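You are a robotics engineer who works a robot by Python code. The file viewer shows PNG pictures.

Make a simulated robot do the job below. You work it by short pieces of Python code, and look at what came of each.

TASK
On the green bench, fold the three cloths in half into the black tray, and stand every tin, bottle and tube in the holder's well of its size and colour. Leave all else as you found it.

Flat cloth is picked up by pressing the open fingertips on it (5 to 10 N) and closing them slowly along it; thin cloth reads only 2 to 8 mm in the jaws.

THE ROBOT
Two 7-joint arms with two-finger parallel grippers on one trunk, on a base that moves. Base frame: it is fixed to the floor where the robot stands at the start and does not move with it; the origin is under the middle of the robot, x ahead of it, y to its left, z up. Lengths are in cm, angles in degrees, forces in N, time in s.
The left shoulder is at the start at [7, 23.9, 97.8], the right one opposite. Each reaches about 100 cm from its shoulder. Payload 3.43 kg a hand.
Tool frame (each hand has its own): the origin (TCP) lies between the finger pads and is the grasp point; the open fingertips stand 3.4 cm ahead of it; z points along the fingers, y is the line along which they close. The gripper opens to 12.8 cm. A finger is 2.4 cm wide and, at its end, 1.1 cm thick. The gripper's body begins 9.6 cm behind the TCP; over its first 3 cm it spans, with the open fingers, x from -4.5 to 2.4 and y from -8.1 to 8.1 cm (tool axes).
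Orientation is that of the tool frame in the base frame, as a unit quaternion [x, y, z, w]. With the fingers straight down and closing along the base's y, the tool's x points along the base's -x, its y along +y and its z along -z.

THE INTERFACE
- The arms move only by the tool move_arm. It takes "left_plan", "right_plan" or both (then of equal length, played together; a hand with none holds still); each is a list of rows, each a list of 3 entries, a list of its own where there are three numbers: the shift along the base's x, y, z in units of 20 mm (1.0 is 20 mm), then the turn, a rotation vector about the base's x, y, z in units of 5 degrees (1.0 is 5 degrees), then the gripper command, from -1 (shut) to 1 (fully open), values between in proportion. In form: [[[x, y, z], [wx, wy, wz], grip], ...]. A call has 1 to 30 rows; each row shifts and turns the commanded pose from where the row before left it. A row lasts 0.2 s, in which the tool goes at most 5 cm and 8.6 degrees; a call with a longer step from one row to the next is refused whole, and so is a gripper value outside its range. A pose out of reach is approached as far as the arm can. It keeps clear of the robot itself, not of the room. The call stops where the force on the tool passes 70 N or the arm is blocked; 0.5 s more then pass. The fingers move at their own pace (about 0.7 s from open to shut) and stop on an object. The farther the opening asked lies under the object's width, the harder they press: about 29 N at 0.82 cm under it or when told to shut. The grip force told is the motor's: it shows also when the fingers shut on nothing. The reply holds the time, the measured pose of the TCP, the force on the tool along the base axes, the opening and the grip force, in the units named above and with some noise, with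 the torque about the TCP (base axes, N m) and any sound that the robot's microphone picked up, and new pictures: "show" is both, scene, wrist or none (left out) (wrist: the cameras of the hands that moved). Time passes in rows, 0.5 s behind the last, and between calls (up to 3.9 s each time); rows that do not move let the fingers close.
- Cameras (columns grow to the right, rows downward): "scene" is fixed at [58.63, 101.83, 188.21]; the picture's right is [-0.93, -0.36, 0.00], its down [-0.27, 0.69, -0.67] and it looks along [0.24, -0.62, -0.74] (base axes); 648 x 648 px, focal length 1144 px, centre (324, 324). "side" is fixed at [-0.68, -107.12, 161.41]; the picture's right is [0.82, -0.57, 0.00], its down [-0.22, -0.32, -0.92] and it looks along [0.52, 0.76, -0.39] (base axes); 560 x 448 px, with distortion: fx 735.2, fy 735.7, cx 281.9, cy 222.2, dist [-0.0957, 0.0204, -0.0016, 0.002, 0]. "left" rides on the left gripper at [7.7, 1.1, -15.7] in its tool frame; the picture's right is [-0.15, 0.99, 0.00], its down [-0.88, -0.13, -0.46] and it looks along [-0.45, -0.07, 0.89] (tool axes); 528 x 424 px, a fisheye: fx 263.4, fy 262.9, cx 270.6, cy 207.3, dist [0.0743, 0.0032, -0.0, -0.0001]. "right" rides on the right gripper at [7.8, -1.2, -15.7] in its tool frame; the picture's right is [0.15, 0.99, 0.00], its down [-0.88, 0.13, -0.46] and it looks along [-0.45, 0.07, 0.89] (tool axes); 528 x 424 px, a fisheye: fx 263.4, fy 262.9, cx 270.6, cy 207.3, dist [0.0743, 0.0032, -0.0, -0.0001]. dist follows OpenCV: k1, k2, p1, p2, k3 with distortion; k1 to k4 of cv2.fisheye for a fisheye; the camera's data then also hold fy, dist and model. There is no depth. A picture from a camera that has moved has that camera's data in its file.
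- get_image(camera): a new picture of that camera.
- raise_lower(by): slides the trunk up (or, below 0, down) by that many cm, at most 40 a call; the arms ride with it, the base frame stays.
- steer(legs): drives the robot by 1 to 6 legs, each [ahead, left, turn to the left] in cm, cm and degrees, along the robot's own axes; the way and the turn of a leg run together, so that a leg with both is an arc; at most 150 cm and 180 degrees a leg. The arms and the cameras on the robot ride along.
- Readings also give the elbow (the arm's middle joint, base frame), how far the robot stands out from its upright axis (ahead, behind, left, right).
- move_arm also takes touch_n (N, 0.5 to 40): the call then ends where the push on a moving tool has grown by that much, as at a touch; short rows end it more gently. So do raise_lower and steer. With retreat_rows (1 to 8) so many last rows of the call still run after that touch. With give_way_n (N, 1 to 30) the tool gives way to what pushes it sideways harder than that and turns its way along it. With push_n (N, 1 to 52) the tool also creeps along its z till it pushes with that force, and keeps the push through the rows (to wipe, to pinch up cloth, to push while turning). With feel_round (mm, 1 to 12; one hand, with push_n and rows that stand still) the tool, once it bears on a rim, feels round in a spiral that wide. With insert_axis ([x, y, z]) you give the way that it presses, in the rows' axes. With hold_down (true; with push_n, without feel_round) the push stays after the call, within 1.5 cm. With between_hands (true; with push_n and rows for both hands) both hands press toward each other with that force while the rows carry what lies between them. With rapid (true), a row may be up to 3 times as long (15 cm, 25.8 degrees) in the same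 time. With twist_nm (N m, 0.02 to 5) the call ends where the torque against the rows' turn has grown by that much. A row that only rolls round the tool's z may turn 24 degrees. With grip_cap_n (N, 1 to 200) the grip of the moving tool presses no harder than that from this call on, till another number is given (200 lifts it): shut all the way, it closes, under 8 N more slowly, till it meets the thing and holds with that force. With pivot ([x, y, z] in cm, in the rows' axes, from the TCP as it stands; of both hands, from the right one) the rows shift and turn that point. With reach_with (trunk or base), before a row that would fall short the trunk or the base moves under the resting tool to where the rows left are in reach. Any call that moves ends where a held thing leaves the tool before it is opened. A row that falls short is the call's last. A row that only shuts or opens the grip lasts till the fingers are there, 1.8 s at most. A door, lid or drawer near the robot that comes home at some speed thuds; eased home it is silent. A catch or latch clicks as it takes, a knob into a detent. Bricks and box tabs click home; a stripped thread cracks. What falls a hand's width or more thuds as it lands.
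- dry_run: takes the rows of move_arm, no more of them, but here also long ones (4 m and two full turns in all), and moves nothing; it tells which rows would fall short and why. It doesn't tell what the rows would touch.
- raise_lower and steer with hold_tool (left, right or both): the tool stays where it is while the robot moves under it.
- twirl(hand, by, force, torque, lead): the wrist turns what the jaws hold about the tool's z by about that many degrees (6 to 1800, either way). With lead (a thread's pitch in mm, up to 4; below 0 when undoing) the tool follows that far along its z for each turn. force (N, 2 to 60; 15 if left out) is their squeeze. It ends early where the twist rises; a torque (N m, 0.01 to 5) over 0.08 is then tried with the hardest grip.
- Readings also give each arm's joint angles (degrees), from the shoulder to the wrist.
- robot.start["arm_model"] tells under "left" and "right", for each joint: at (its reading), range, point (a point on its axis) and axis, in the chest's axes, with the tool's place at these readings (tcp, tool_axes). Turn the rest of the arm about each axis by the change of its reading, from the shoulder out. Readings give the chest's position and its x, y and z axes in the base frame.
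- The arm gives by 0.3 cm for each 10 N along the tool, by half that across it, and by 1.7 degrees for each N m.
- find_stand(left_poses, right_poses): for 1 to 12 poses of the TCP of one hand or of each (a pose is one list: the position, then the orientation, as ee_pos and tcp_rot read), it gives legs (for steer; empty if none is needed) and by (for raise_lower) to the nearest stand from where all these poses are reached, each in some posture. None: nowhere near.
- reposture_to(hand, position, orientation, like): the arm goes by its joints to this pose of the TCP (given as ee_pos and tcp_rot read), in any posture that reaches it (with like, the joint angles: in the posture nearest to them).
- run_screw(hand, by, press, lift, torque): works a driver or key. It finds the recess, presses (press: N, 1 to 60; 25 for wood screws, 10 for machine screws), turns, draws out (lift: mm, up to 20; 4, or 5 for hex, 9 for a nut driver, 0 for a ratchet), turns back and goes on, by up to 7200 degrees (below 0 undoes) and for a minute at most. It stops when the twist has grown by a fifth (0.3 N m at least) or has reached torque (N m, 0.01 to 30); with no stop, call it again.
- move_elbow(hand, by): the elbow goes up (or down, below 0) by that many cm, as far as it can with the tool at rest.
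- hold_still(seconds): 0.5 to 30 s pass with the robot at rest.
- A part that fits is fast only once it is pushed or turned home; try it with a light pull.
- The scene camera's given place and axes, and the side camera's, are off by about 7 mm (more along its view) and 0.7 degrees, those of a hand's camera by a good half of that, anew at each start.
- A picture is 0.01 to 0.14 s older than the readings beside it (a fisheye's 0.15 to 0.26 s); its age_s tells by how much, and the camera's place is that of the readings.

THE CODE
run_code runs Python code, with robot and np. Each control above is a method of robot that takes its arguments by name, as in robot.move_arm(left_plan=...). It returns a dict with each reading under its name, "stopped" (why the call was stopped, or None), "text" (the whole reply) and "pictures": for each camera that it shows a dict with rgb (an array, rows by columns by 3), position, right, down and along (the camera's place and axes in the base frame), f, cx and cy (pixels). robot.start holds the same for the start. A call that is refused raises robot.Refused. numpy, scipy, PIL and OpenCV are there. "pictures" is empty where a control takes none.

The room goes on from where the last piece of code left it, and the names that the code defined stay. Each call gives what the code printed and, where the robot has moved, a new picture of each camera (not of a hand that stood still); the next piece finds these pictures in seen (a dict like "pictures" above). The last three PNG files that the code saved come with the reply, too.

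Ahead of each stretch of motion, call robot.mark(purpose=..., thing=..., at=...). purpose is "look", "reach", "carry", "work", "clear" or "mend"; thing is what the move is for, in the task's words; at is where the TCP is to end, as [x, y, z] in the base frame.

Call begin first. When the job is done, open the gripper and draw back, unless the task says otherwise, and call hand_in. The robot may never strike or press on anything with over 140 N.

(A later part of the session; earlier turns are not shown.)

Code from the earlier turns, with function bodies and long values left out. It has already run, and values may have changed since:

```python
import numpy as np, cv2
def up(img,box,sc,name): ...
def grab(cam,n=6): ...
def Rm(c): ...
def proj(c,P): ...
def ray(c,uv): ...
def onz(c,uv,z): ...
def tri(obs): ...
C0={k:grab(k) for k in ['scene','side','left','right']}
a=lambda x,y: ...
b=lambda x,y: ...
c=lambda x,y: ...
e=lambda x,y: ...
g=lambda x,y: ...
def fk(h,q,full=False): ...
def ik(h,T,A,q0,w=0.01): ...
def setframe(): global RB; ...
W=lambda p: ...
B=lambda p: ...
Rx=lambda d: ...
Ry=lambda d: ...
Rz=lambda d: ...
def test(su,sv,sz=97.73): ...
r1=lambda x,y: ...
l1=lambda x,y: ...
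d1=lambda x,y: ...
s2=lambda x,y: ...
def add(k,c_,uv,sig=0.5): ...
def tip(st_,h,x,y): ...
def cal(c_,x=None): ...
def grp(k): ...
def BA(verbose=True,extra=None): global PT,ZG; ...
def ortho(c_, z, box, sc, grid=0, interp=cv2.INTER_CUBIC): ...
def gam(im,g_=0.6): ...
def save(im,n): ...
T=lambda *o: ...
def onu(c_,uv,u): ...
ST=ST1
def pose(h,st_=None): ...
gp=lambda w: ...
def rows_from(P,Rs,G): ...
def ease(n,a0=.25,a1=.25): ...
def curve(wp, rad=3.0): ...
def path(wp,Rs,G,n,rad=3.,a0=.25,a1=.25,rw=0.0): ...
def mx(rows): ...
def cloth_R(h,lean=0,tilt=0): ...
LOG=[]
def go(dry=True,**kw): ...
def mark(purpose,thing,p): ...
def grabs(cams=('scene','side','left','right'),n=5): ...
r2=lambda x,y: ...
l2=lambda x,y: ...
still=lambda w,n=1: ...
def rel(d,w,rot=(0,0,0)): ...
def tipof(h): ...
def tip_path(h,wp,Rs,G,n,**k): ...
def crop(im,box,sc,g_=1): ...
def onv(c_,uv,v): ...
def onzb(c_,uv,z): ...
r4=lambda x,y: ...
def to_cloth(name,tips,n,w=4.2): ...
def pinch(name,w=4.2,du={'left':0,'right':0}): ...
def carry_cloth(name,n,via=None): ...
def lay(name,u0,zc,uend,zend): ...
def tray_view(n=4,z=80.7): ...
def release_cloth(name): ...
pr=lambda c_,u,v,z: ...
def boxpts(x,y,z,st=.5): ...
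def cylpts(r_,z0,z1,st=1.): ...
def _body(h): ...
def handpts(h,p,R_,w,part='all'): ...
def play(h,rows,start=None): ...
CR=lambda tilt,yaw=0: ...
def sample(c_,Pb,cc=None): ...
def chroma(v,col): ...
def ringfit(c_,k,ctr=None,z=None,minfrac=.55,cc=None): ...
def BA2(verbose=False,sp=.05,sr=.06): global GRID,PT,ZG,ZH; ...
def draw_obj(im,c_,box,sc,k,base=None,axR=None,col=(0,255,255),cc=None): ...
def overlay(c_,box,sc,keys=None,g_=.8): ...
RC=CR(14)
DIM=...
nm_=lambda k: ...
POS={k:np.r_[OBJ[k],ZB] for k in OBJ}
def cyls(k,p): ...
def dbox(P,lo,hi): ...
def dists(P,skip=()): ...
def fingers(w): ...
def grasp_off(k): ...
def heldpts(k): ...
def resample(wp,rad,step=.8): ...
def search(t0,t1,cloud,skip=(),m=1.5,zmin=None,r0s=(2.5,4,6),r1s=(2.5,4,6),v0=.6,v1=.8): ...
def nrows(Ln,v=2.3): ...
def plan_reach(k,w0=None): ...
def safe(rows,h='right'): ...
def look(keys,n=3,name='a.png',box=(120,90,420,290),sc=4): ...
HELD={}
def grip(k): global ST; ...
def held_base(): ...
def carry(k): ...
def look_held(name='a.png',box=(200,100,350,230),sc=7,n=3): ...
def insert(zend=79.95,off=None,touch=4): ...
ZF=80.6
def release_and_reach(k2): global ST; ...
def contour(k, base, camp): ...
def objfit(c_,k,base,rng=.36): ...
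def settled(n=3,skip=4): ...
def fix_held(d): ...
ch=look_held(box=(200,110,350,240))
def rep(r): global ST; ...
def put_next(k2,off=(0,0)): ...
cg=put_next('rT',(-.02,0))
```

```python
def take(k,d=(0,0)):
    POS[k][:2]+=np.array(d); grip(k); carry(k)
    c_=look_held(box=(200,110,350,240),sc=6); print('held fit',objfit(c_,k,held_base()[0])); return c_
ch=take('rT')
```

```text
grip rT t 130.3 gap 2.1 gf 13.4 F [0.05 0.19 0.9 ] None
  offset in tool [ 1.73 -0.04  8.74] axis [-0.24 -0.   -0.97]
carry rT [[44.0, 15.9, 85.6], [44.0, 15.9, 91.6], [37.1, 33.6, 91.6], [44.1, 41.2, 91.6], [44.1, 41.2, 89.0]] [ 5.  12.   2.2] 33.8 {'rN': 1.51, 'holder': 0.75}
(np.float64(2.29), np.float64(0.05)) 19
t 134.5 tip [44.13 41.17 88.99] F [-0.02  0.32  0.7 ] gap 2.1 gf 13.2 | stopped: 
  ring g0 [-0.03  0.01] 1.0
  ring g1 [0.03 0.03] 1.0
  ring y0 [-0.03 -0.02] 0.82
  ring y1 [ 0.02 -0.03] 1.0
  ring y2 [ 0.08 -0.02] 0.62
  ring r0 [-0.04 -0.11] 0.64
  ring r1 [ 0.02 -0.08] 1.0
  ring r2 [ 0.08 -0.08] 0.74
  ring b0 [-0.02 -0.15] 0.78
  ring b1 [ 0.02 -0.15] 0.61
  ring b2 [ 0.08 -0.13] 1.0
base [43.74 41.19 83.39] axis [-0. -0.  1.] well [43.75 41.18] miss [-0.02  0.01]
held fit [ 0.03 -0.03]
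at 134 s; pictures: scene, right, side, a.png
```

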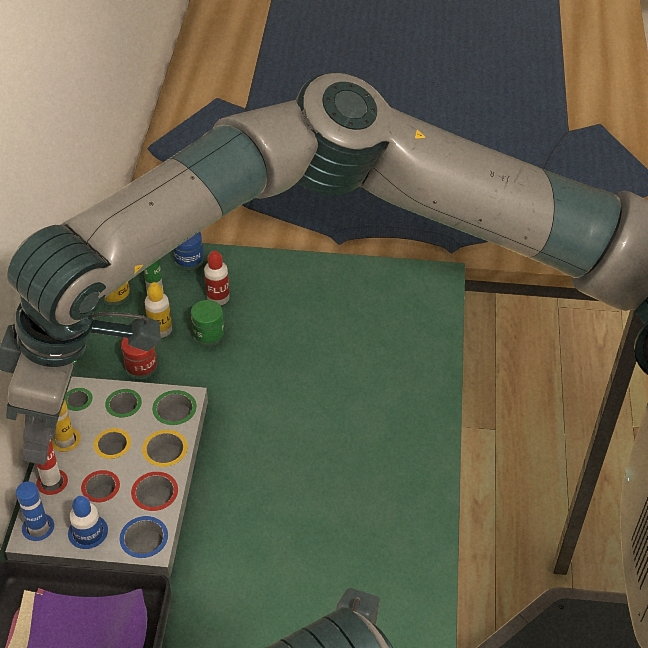

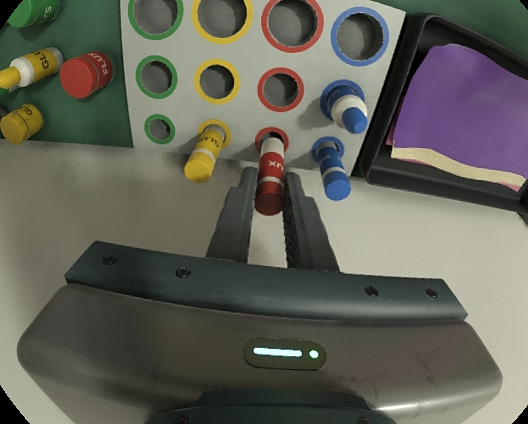

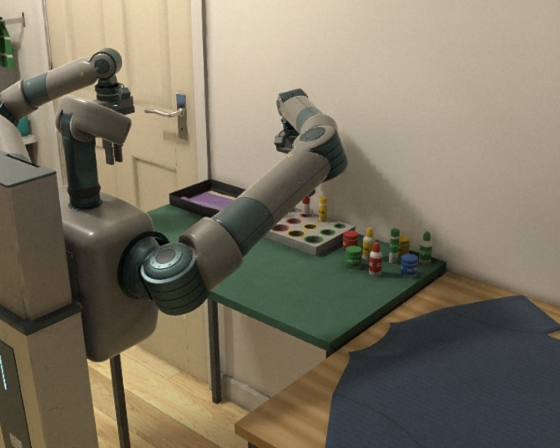

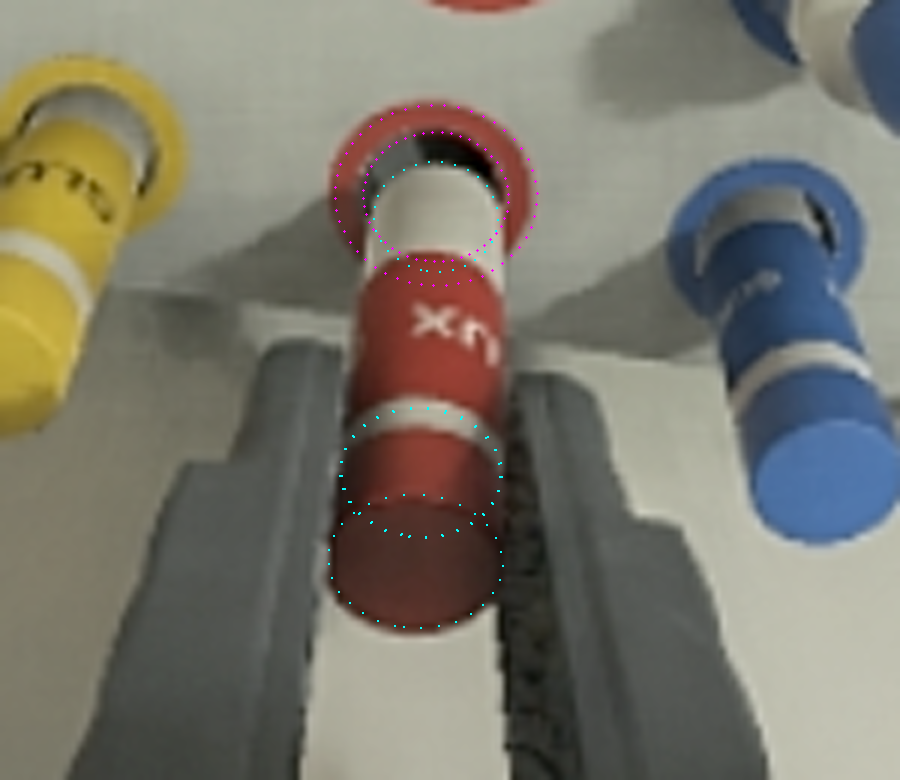

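```python
cg=put_next('rB',(-.04,-.06))
```

```text
t 136.6 tip [44.16 41.11 86.25] F [ 0.21 -0.37  1.1 ] gap 2.08 gf 13.0 | stopped: stopped in row 7 (right hand): the force on the tool changed by as much as was asked; the 
base now [43.76 41.13 80.65] well [43.75 41.18]
open 3.58 None
reach rB [[44.1, 41.1, 86.2], [44.1, 41.1, 91.7], [30.8, 9.4, 91.7], [30.8, 9.4, 83.1]] [2.5 6. ] 45.3 {'rB': 0.38, 'rT': 0.72, 'yT': 0.86, 'bT': 0.92, 'gN': 1.43}
(np.float64(2.78), np.float64(0.13)) 21
t 142.2 tip [30.85  9.38 83.16] F [0.03 0.1  1.  ] gap 4.18 gf 0.0 | stopped: 
target [30.84  9.37 83.1 ]
fit [0.03 0.09]
at 142 s; pictures: scene, right, side, a.png
```

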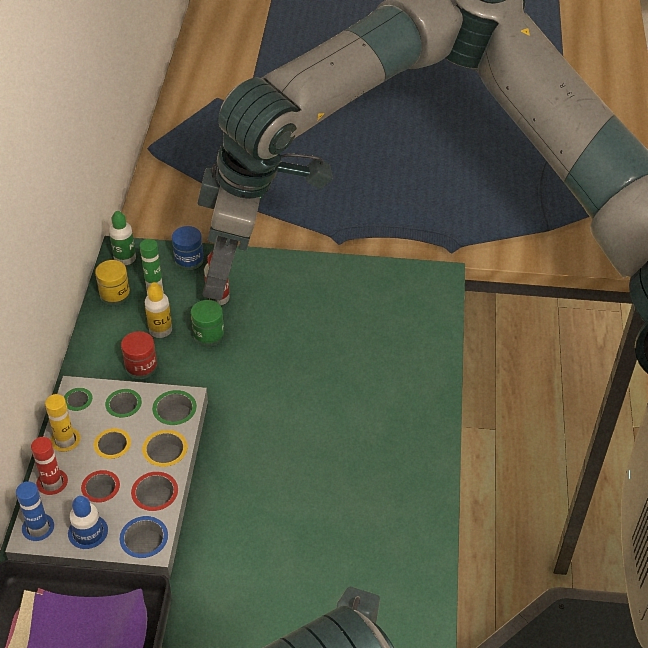

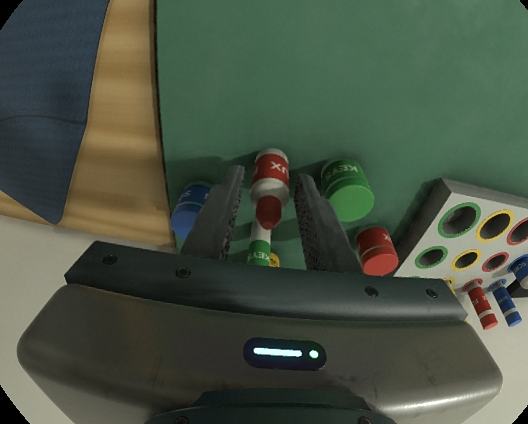

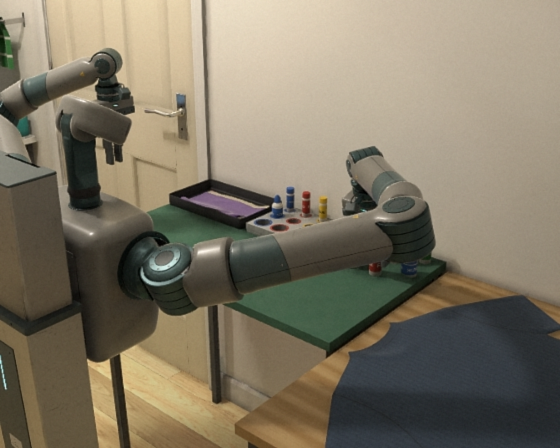

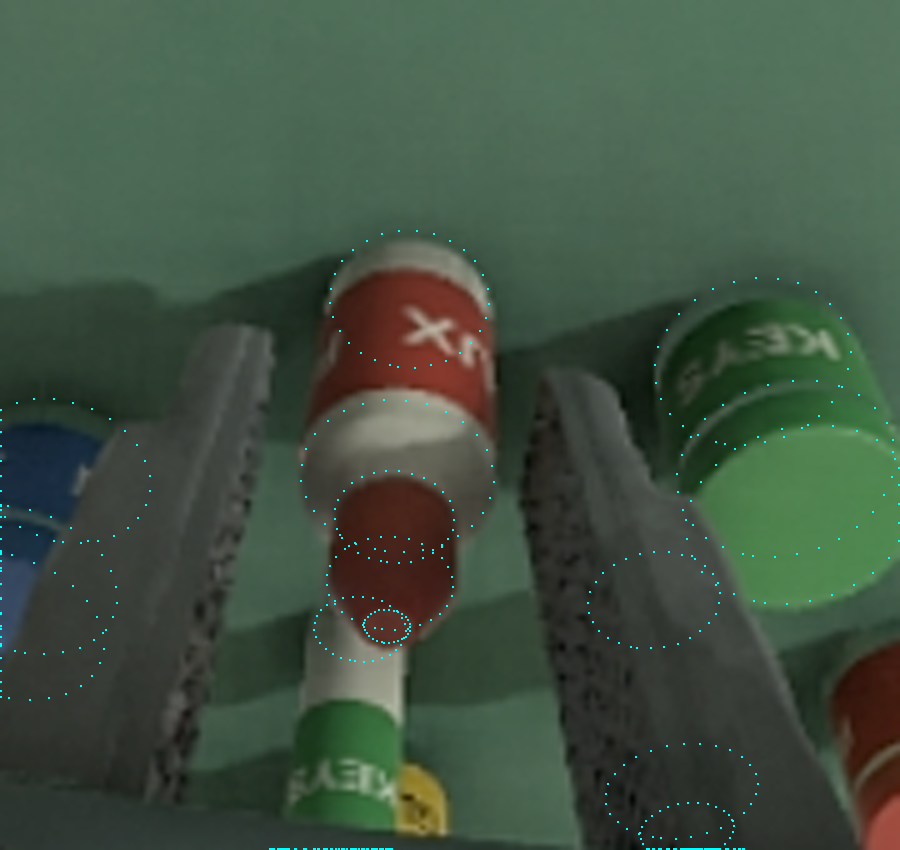

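```python
ch=take('rB',(.06,.05))
```

```text
grip rB t 143.2 gap 2.77 gf 13.0 F [ 0.43 -0.33  0.5 ] None
  offset in tool [1.01 0.01 6.27] axis [-0.24 -0.   -0.97]
carry rB [[30.9, 9.4, 83.1], [30.9, 9.4, 89.0], [38.6, 41.2, 89.0], [38.6, 41.2, 86.4]] [4.  2.2] 38.9 {'yB': 1.9, 'bB': 1.73, 'gN': 1.41, 'rN': 1.76, 'holder': 0.68}
(np.float64(2.39), np.float64(0.04)) 21
t 148.1 tip [38.63 41.28 86.44] F [-0.01 -0.41  0.6 ] gap 2.75 gf 13.4 | stopped: 
  ring g0 [0.02 0.02] 1.0
  ring g1 [0.05 0.02] 1.0
  ring y0 [0.08 0.  ] 0.53
  ring y1 [0.03 0.02] 1.0
  ring y2 [0.04 0.02] 1.0
  ring r1 [ 0.01 -0.  ] 0.74
  ring r2 [0.04 0.01] 1.0
  ring b1 [ 0.01 -0.02] 0.67
  ring b2 [ 0.04 -0.01] 1.0
base [38.34 41.29 83.41] axis [ 0. -0.  1.] well [38.35 41.18] miss [-0.02  0.12]
held fit [-0.03  0.03]
at 148 s; pictures: scene, right, side, a.png
```

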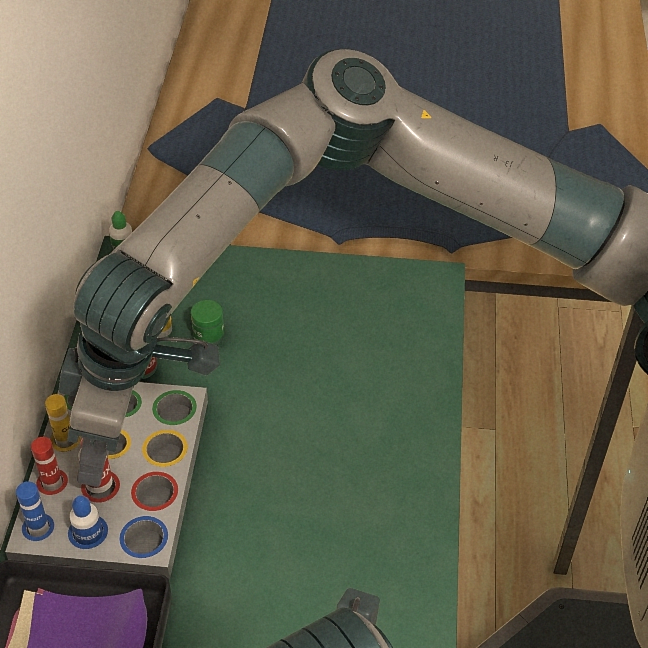

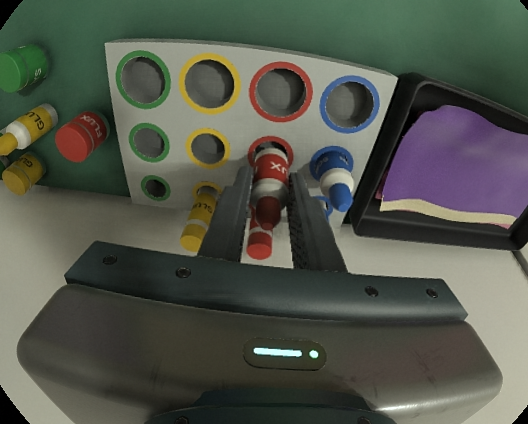

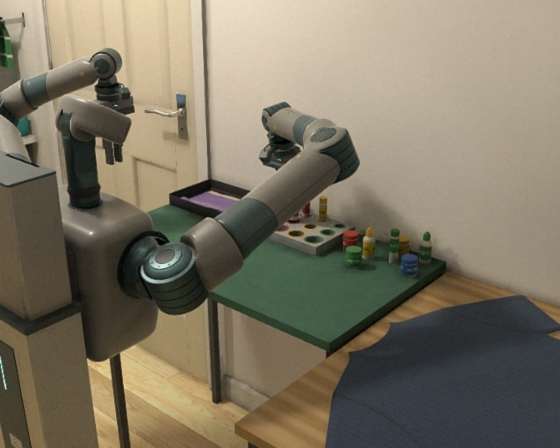

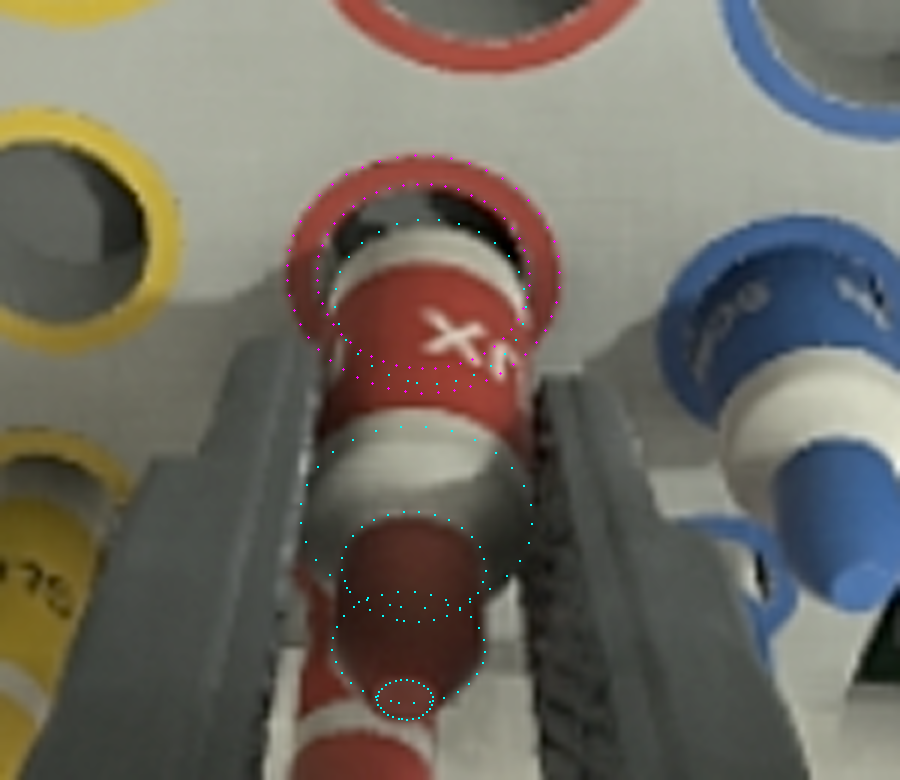

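```python
cg=put_next('yB',(0,0))
```

```text
t 150.3 tip [38.63 41.15 83.65] F [ 0.41 -0.01  1.2 ] gap 2.75 gf 13.1 | stopped: stopped in row 7 (right hand): the force on the tool changed by as much as was asked; the 
base now [38.34 41.16 80.62] well [38.35 41.18]
open 4.16 None
reach yB [[38.6, 41.1, 83.6], [38.6, 41.1, 91.1], [37.2, 15.6, 91.1], [37.2, 15.6, 83.1]] [4 4] 38.1 {'rB': 0.63, 'yB': 0.68, 'bB': 0.56, 'gT': 1.43, 'rN': 1.27, 'holder': 0.65}
(np.float64(2.72), np.float64(0.05)) 18
t 155.0 tip [37.27 15.54 83.09] F [ 0.14 -0.25  0.6 ] gap 4.16 gf 0.1 | stopped: 
target [37.24 15.58 83.1 ]
fit [-0.09  0.  ]
at 155 s; pictures: scene, right, side, a.png
```

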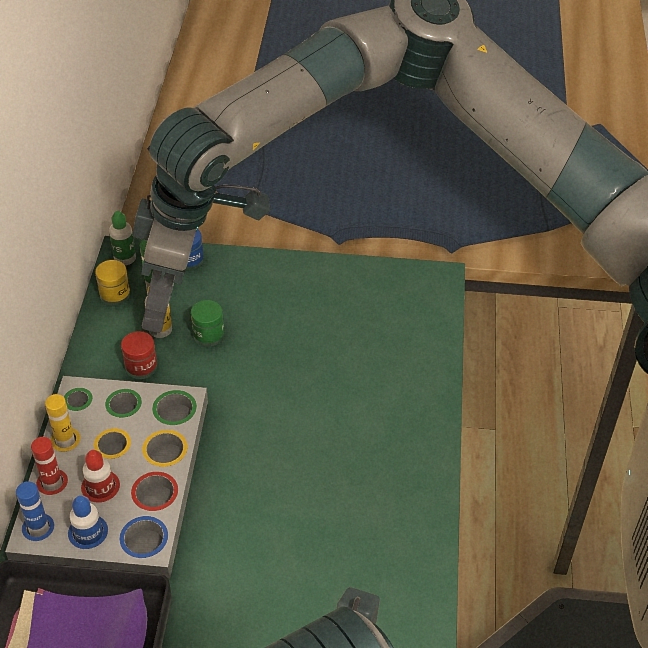

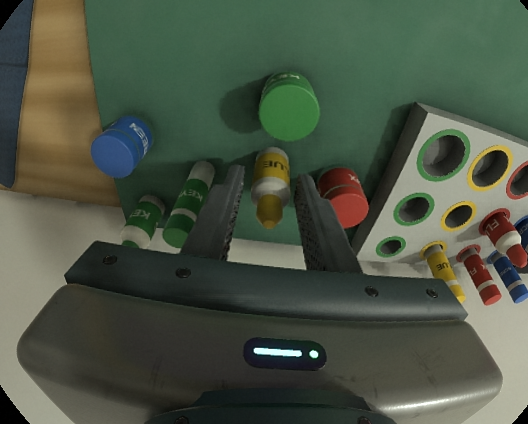

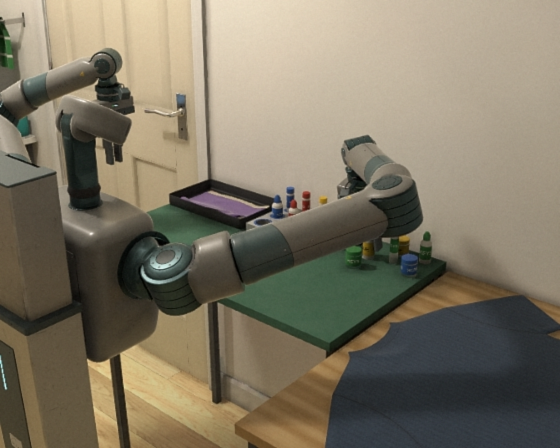

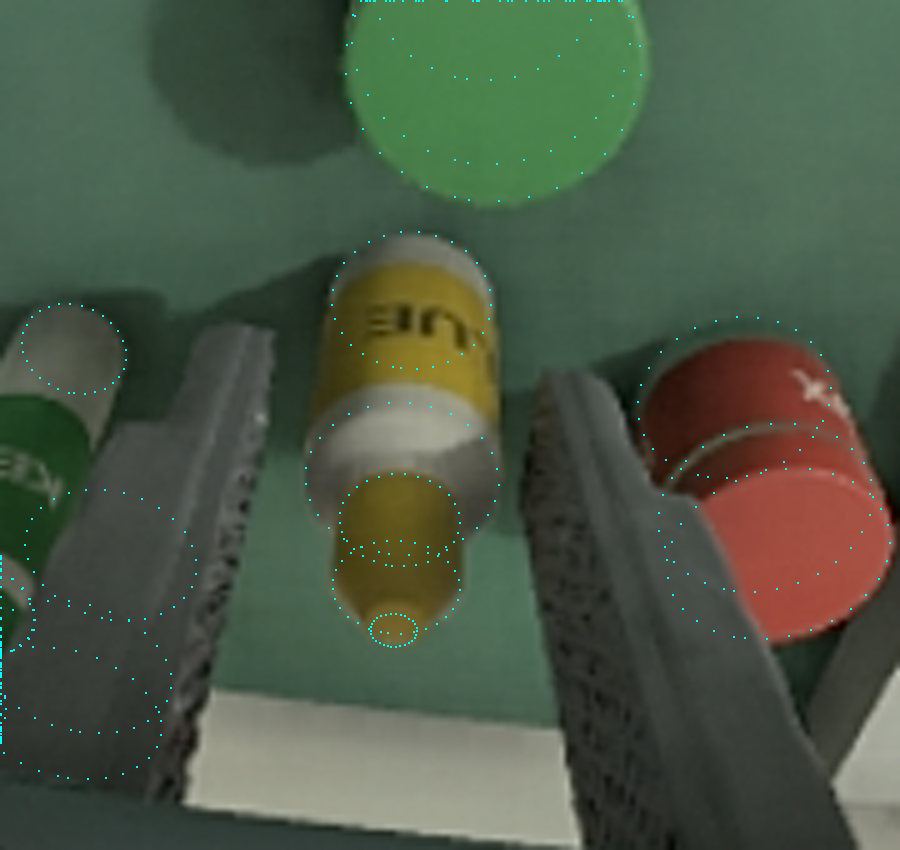

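```python
ch=take('yB',(-.02,0))
```

```text
grip yB t 156.0 gap 2.75 gf 14.0 F [ 0.31 -0.4   0.5 ] None
  offset in tool [1.02 0.06 6.3 ] axis [-0.24  0.   -0.97]
carry yB [[37.3, 15.5, 83.1], [37.3, 15.5, 89.1], [38.6, 35.4, 89.1], [38.6, 35.4, 86.5]] [4.  2.2] 26.1 {'rB': 1.74, 'gT': 2.0, 'rN': 1.44, 'holder': 0.71}
(np.float64(2.24), np.float64(0.12)) 15
t 159.8 tip [38.72 35.46 86.47] F [ 0.17 -0.15  0.4 ] gap 2.75 gf 14.0 | stopped: 
  ring g0 [0.05 0.  ] 0.75
  ring g1 [ 0.05 -0.01] 1.0
  ring g2 [ 0.06 -0.  ] 1.0
  ring y1 [-0.03 -0.02] 0.82
  ring y2 [0.05 0.  ] 1.0
  ring r1 [ 0.03 -0.03] 0.67
  ring r2 [ 0.04 -0.01] 1.0
  ring b0 [ 0.02 -0.04] 0.88
  ring b1 [ 0.03 -0.04] 0.74
base [38.45 35.45 83.41] axis [-0.01  0.    1.  ] well [38.36 35.37] miss [0.09 0.08]
held fit [-0.03  0.03]
at 160 s; pictures: scene, right, side, a.png
```

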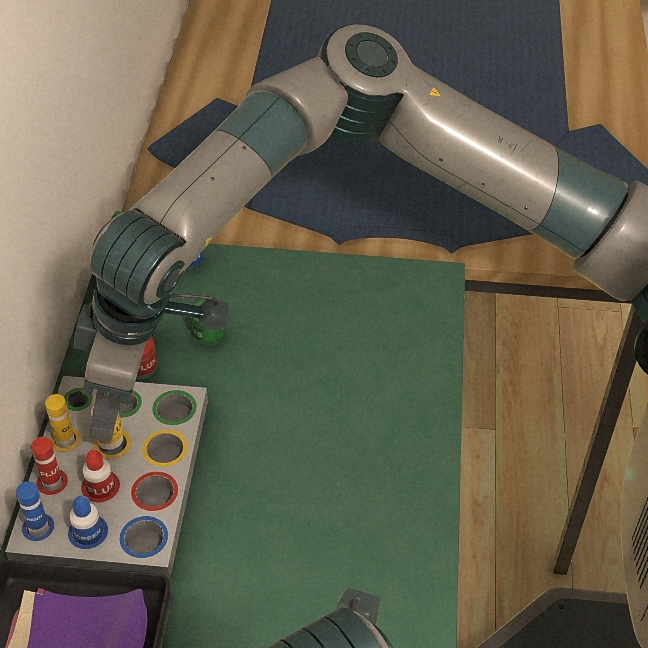

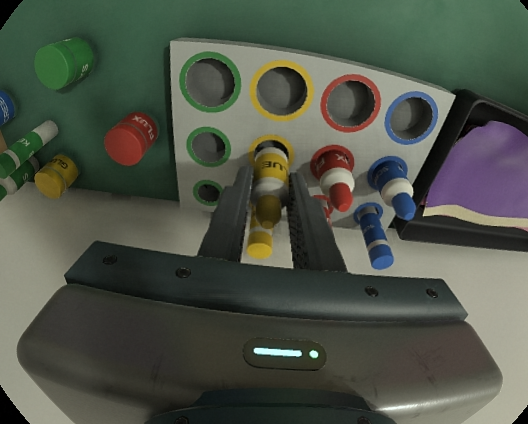

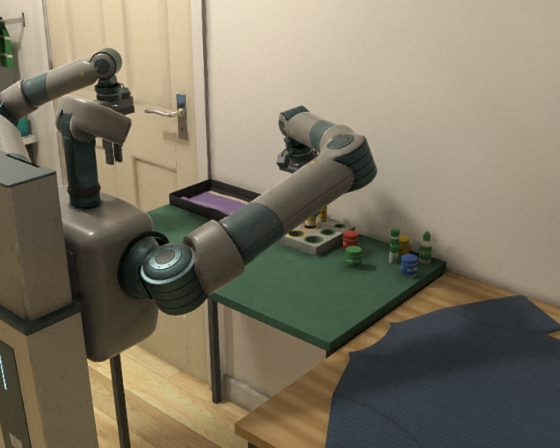

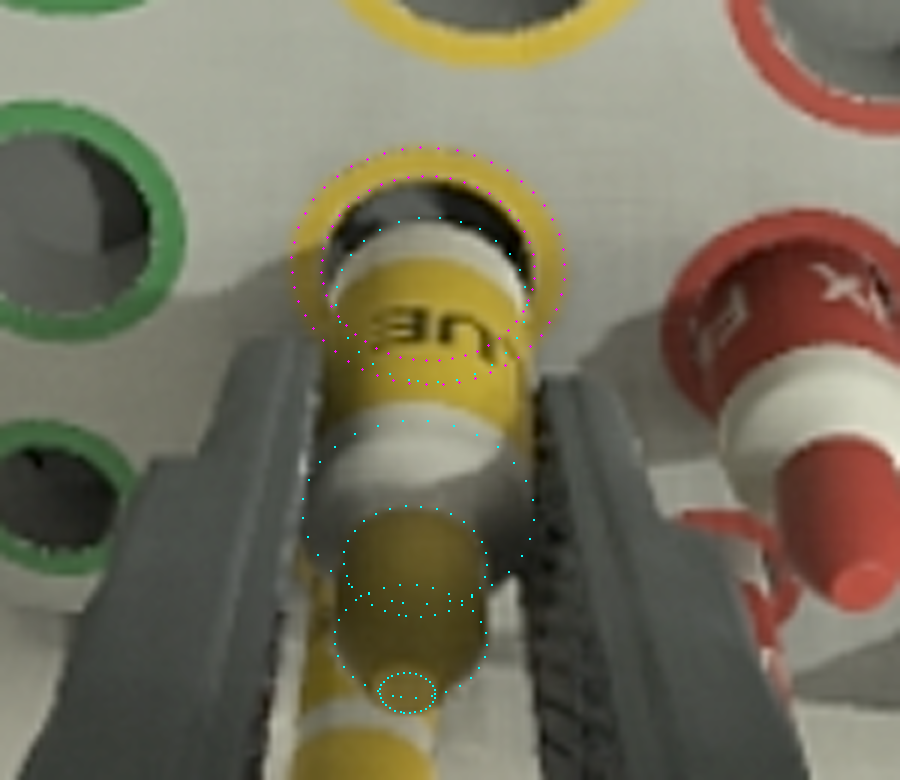

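```python
cg=put_next('gT',(.04,-.02))
```

```text
t 162.0 tip [38.62 35.32 83.73] F [-0.08 -0.29  1.6 ] gap 2.75 gf 14.2 | stopped: stopped in row 7 (right hand): the force on the tool changed by as much as was asked; the 
base now [38.35 35.32 80.67] well [38.36 35.37]
open 4.16 None
reach gT [[38.6, 35.3, 83.7], [38.6, 35.3, 91.1], [39.3, 9.5, 91.1], [39.3, 9.5, 85.6]] [4.  2.5] 36.2 {'rB': 0.6, 'yB': 0.34, 'gT': 0.78, 'holder': 0.73}
(np.float64(2.75), np.float64(0.14)) 17
t 166.4 tip [39.28  9.44 85.64] F [ 0.14 -0.25  0.8 ] gap 3.55 gf 0.1 | stopped: 
target [39.29  9.47 85.6 ]
fit [0.03 0.03]
at 166 s; pictures: scene, right, side, a.png
```

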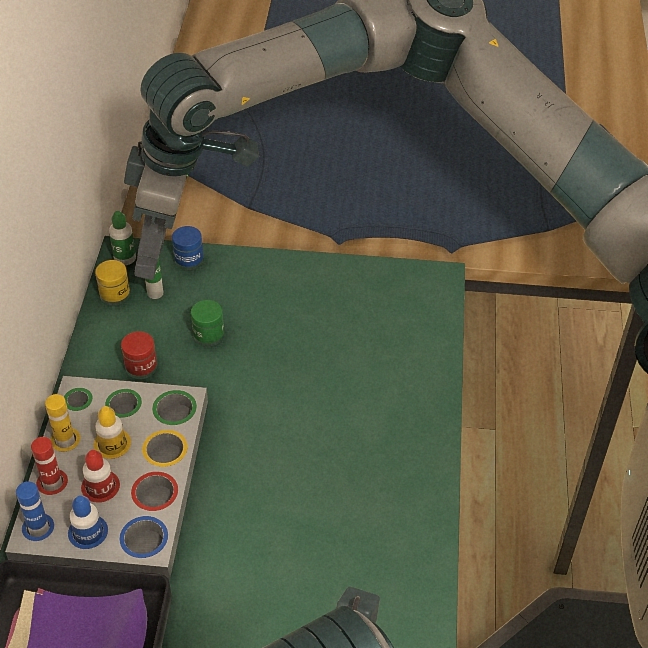

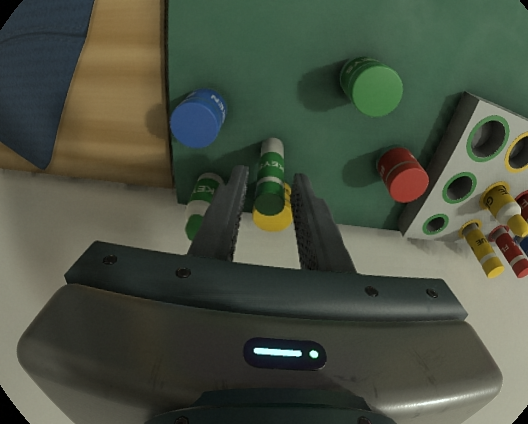

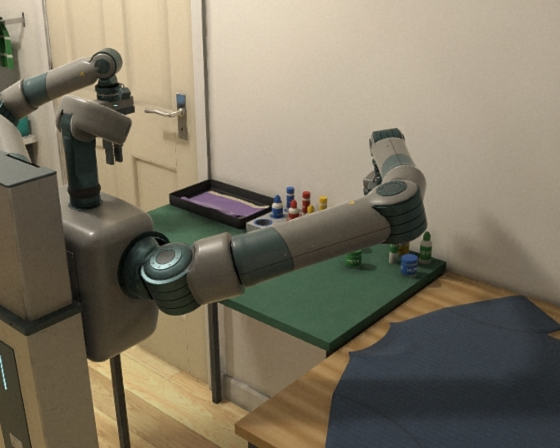

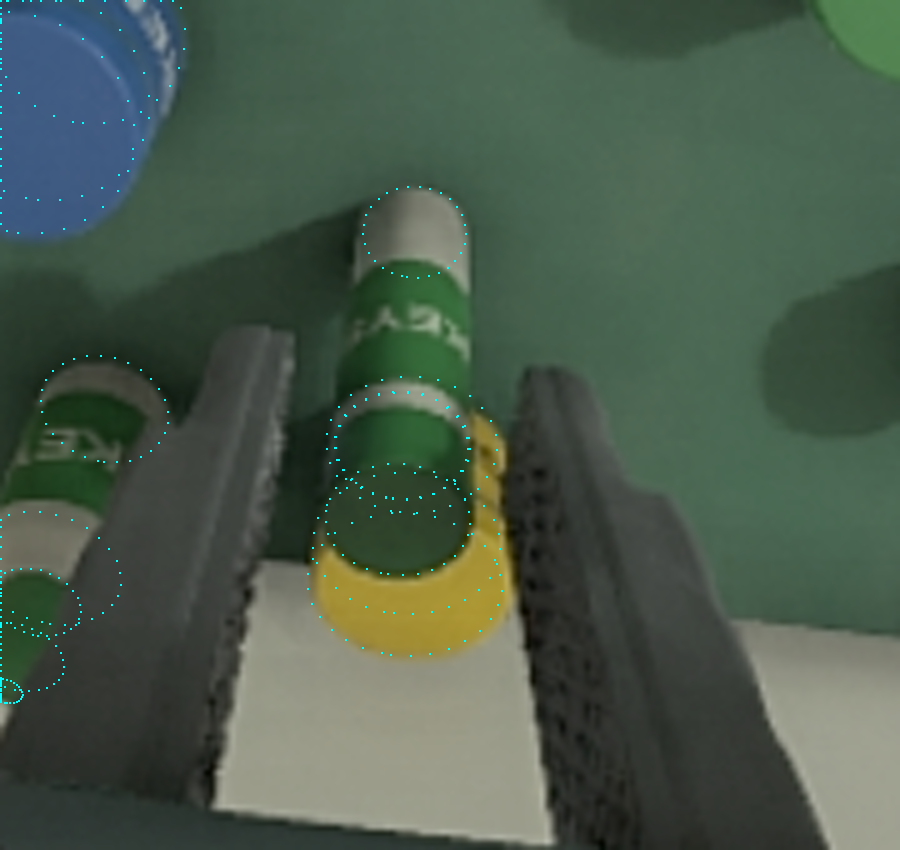

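```python
ch=take('gT',(.02,0))
```

```text
grip gT t 167.4 gap 2.1 gf 13.4 F [-0.04 -0.51  3.4 ] None
  offset in tool [1.7  0.06 8.74] axis [-0.24 -0.   -0.97]
carry gT [[39.3, 9.4, 85.6], [39.3, 9.4, 91.6], [44.1, 29.6, 91.6], [44.1, 29.6, 89.0]] [5.  2.2] 26.6 {'rN': 1.73, 'holder': 0.74}
(np.float64(2.28), np.float64(0.09)) 15
t 170.8 tip [44.13 29.65 88.95] F [0.  0.  0.3] gap 2.08 gf 13.3 | stopped: 
  ring g0 [ 0.01 -0.02] 0.64
  ring g1 [ 0.04 -0.01] 1.0
  ring g2 [0.08 0.  ] 0.74
  ring y0 [-0.1  -0.06] 0.81
  ring y1 [-0.06 -0.04] 0.51
  ring y2 [ 0.08 -0.04] 1.0
  ring r0 [-0.02 -0.11] 0.86
base [43.79 29.65 83.36] axis [-0.01  0.    1.  ] well [43.76 29.58] miss [0.03 0.07]
held fit [-0.03  0.  ]
at 171 s; pictures: scene, right, side, a.png
```

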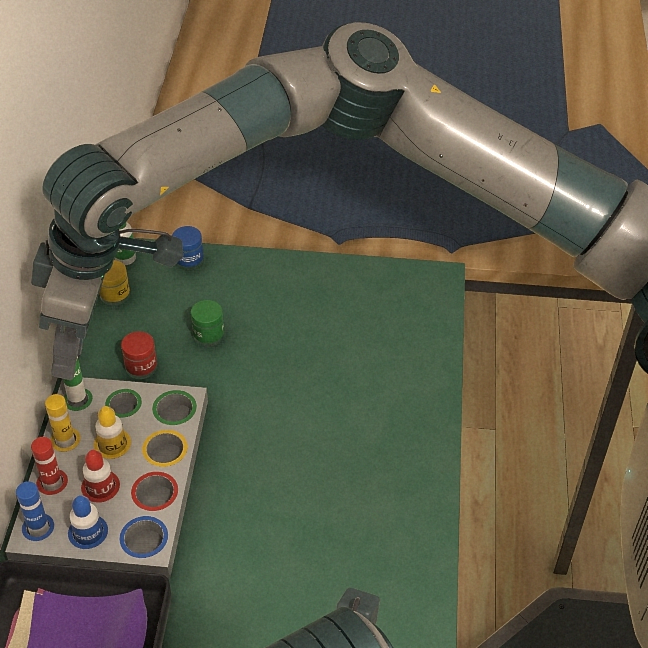

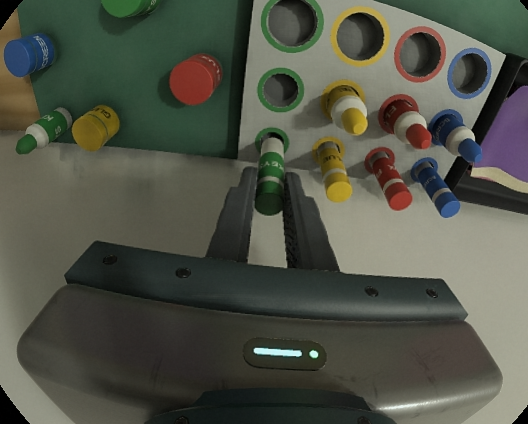

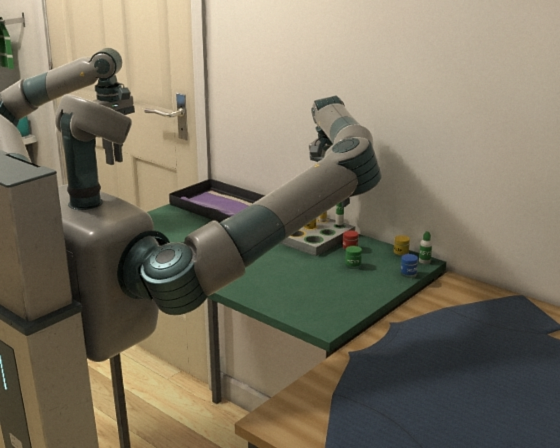

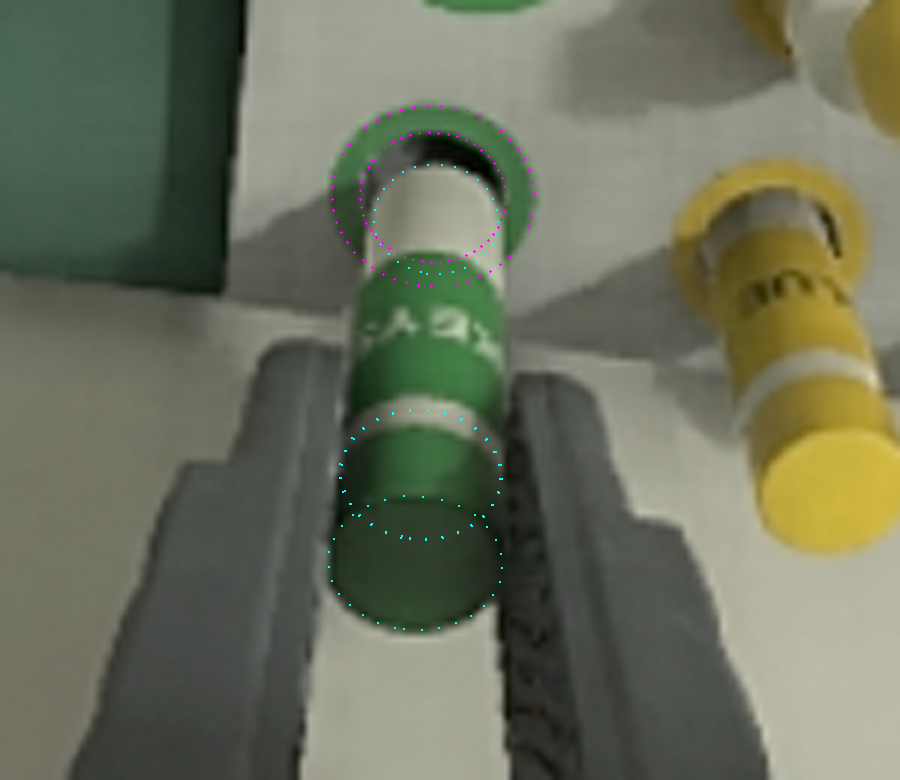

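```python
cg=put_next('gB',(.02,-.02))
```

```text
t 173.0 tip [44.15 29.48 86.24] F [-0.08 -0.29  1.2 ] gap 2.08 gf 13.3 | stopped: stopped in row 7 (right hand): the force on the tool changed by as much as was asked; the 
base now [43.81 29.48 80.65] well [43.76 29.58]
open 3.58 None
reach gB [[44.1, 29.5, 86.2], [44.1, 29.5, 91.7], [44.4, 3.4, 91.7], [44.4, 3.4, 83.1]] [2.5 6. ] 37.1 {'gB': 0.38, 'gT': 0.71, 'yT': 0.92, 'yN': 1.61}
(np.float64(2.81), np.float64(0.07)) 17
t 177.9 tip [44.35  3.45 83.08] F [ 0.26 -0.18  0.5 ] gap 4.18 gf 0.1 | stopped: 
target [44.39  3.43 83.1 ]
fit [0.   0.21]
at 178 s; pictures: scene, right, side, a.png
```

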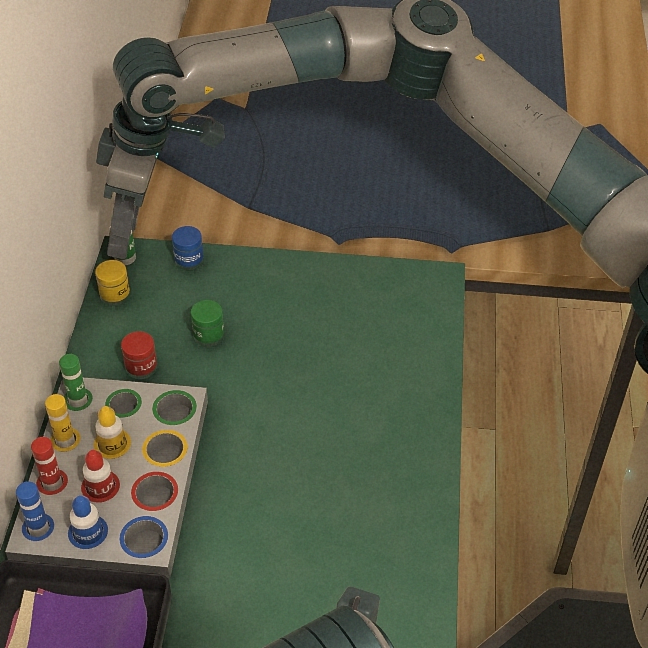

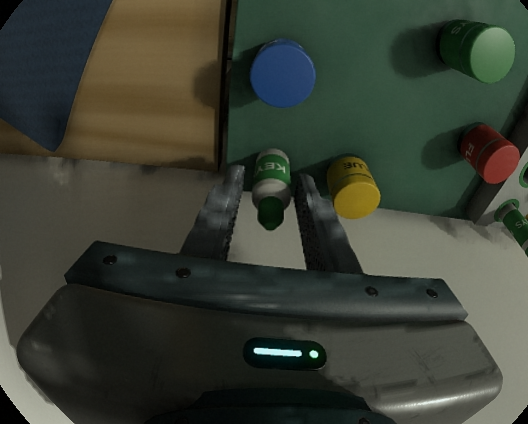

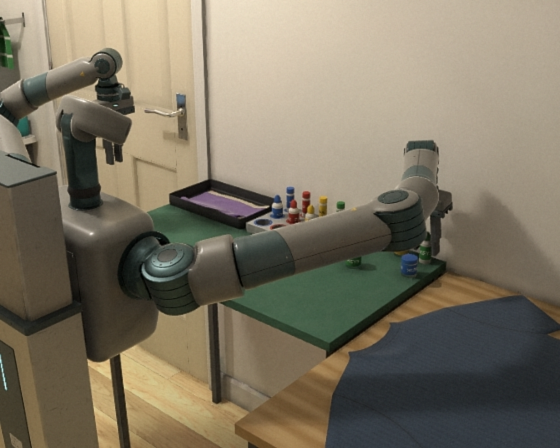

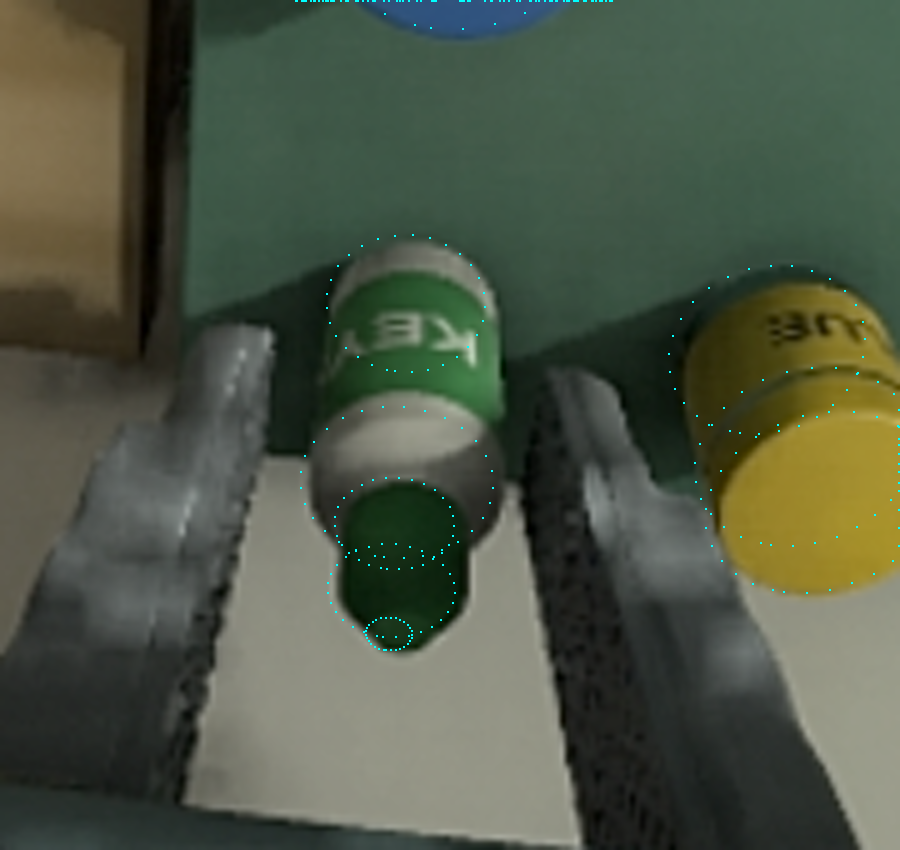

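```python
ch=take('gB',(.03,.15))
```

```text
grip gB t 178.9 gap 2.75 gf 12.5 F [ 0.4  -0.42  0.7 ] None
  offset in tool [0.94 0.19 6.3 ] axis [-0.24  0.01 -0.97]
carry gB [[44.4, 3.4, 83.1], [44.4, 3.4, 89.0], [38.6, 29.6, 89.0], [38.6, 29.6, 86.4]] [5.  2.2] 32.7 {'yB': 1.71, 'rN': 1.44, 'yN': 1.34, 'holder': 0.69}
(np.float64(2.34), np.float64(0.15)) 18
t 183.5 tip [38.52 29.61 86.47] F [ 0.   0.  -0.1] gap 2.75 gf 12.9 | stopped: 
  ring g1 [ 0.05 -0.1 ] 0.79
  ring g2 [ 0.07 -0.09] 1.0
  ring y1 [ 0.03 -0.1 ] 0.6
  ring y2 [ 0.07 -0.11] 1.0
  ring r0 [ 0.06 -0.13] 0.83
  ring r1 [ 0.04 -0.12] 0.74
base [38.31 29.61 83.43] axis [0. 0. 1.] well [38.37 29.57] miss [-0.06  0.03]
held fit [0. 0.]
at 184 s; pictures: scene, right, side, a.png
```

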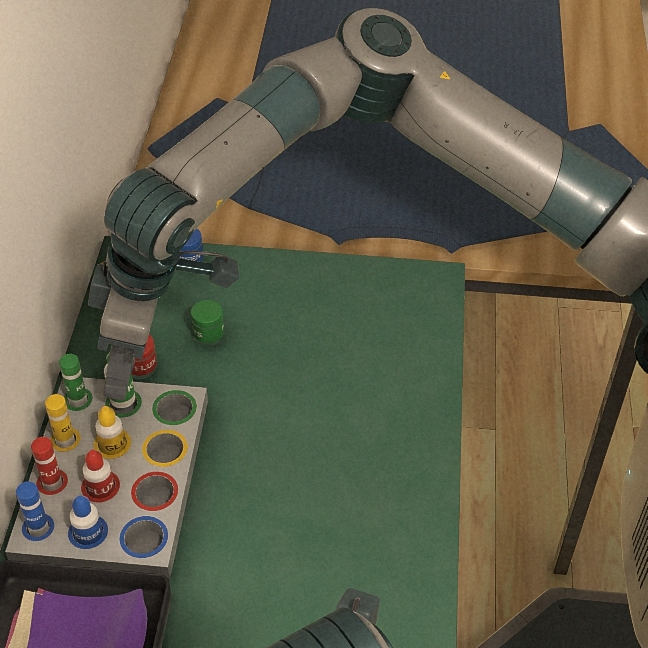

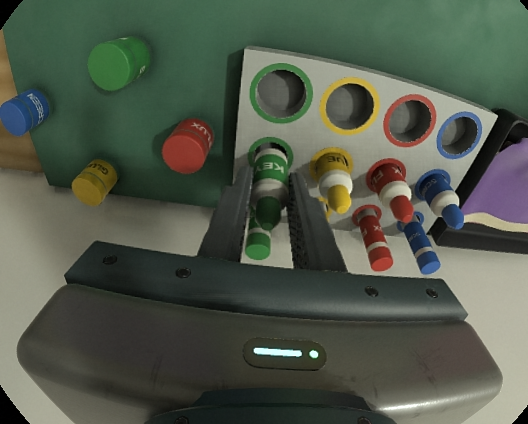

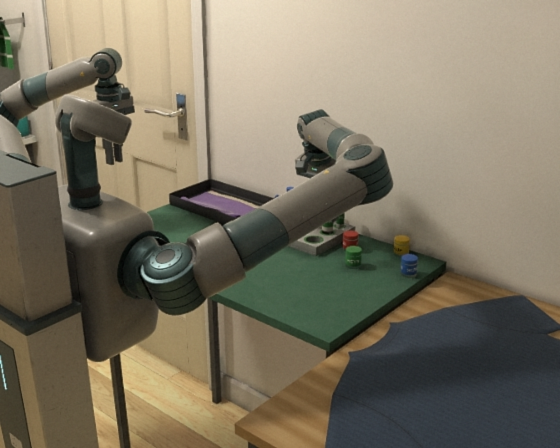

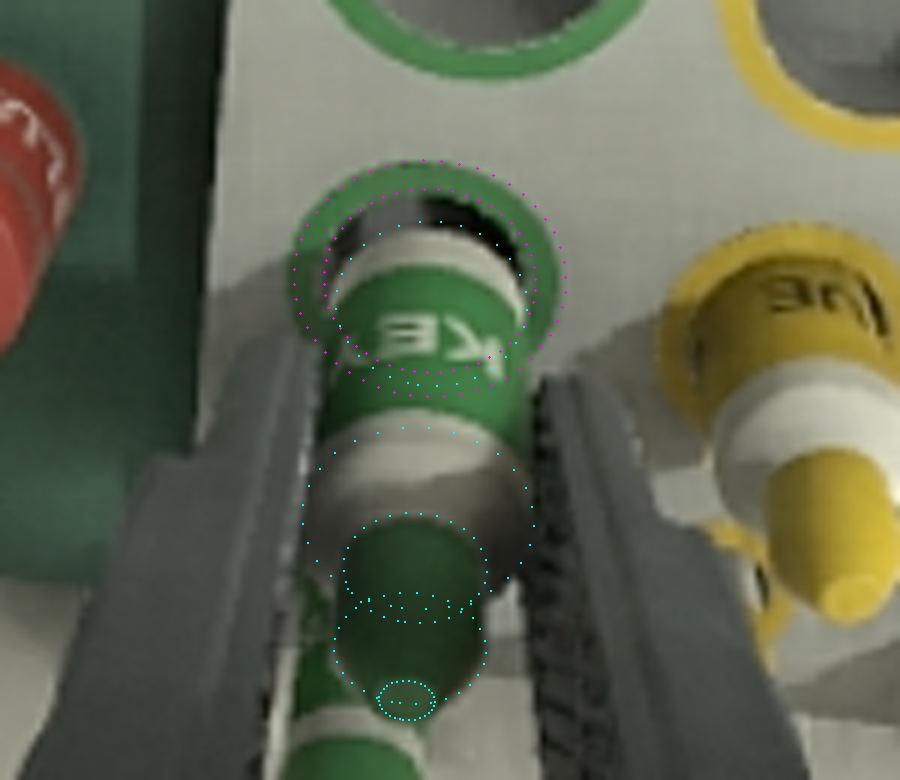

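```python
for k in['bN','yN','gN','rN']:
    f1,f2=objfit(cg,k,POS[k]),objfit(ch,k,POS[k]); f3=objfit(C0['scene'],k,POS[k]); print(k,f1,f2,f3); POS[k][:2]+=np.median([f1,f2,f3],0)
DIM['N']['tip']=2.85; DIM['N']['wr']=4.5
def release_and_reach(k2):
    k=HELD['k']; b_,ax=held_base(); POS[k]=np.r_[b_[:2],ZF]; w0=DIM[k[1]].get('wr',DIM[k[1]]['w']); w=DIM[k2[1]]['w']
    mark('clear',nm_(k),pose('right')[0])
    r=robot.move_arm(right_plan=still(w0,1),show='none')
    global ST
    ST=r; LOG.append(r); print('open',r['right_finger_gap'],r['stopped']); assert r['right_finger_gap']>w0-.3
    wp,rad,Ln=plan_reach(k2,w0)
    P,RR,GG=path(wp,[pose('right')[1]]+[RC]*(len(wp)-1),[w0]*len(wp),nrows(Ln,2.5),rad=rad,a0=.3,a1=.4)
    GG=np.where(np.linalg.norm(P[:,:2]-P[0,:2],axis=1)>4,w,w0)
    rows=rows_from(P-RR[:,:,2]*3.4,RR,GG); safe(rows); print(mx(rows),len(rows))
    mark('reach',nm_(k2),wp[-1]-RC[:,2]*3.4)
    r=go(right_plan=rows,show='none'); print('target',wp[-1])
cg=put_next('bN',(.03,-.08))
```

```text
bN [0.   0.15] [ 0.06 -0.12] [0. 0.]
yN [-0.09  0.27] [ 0.03 -0.06] [-0.03 -0.03]
gN [0.06 0.21] [0.12 0.03] [0.   0.06]
rN [0.03 0.18] [ 0.15 -0.18] [0.06 0.03]
t 185.7 tip [38.67 29.47 83.68] F [ 0.09 -0.44  1.2 ] gap 2.75 gf 13.5 | stopped: stopped in row 7 (right hand): the force on the tool changed by as much as was asked; the 
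base now [38.46 29.46 80.64] well [38.37 29.57]
open 4.16 None
reach bN [[38.6, 29.5, 83.7], [38.6, 29.5, 91.2], [35.8, 3.0, 91.2], [35.8, 3.0, 82.9]] [4 6] 38.7 {'gB': 0.65, 'yB': 0.17, 'bN': 0.24, 'holder': 0.7}
(np.float64(2.77), np.float64(0.1)) 18
t 190.9 tip [35.89  2.97 82.9 ] F [0.03 0.1  0.8 ] gap 4.96 gf 0.0 | stopped: 
target [35.81  2.95 82.9 ]
fit [0.06 0.21]
at 191 s; pictures: scene, right, side, a.png
```

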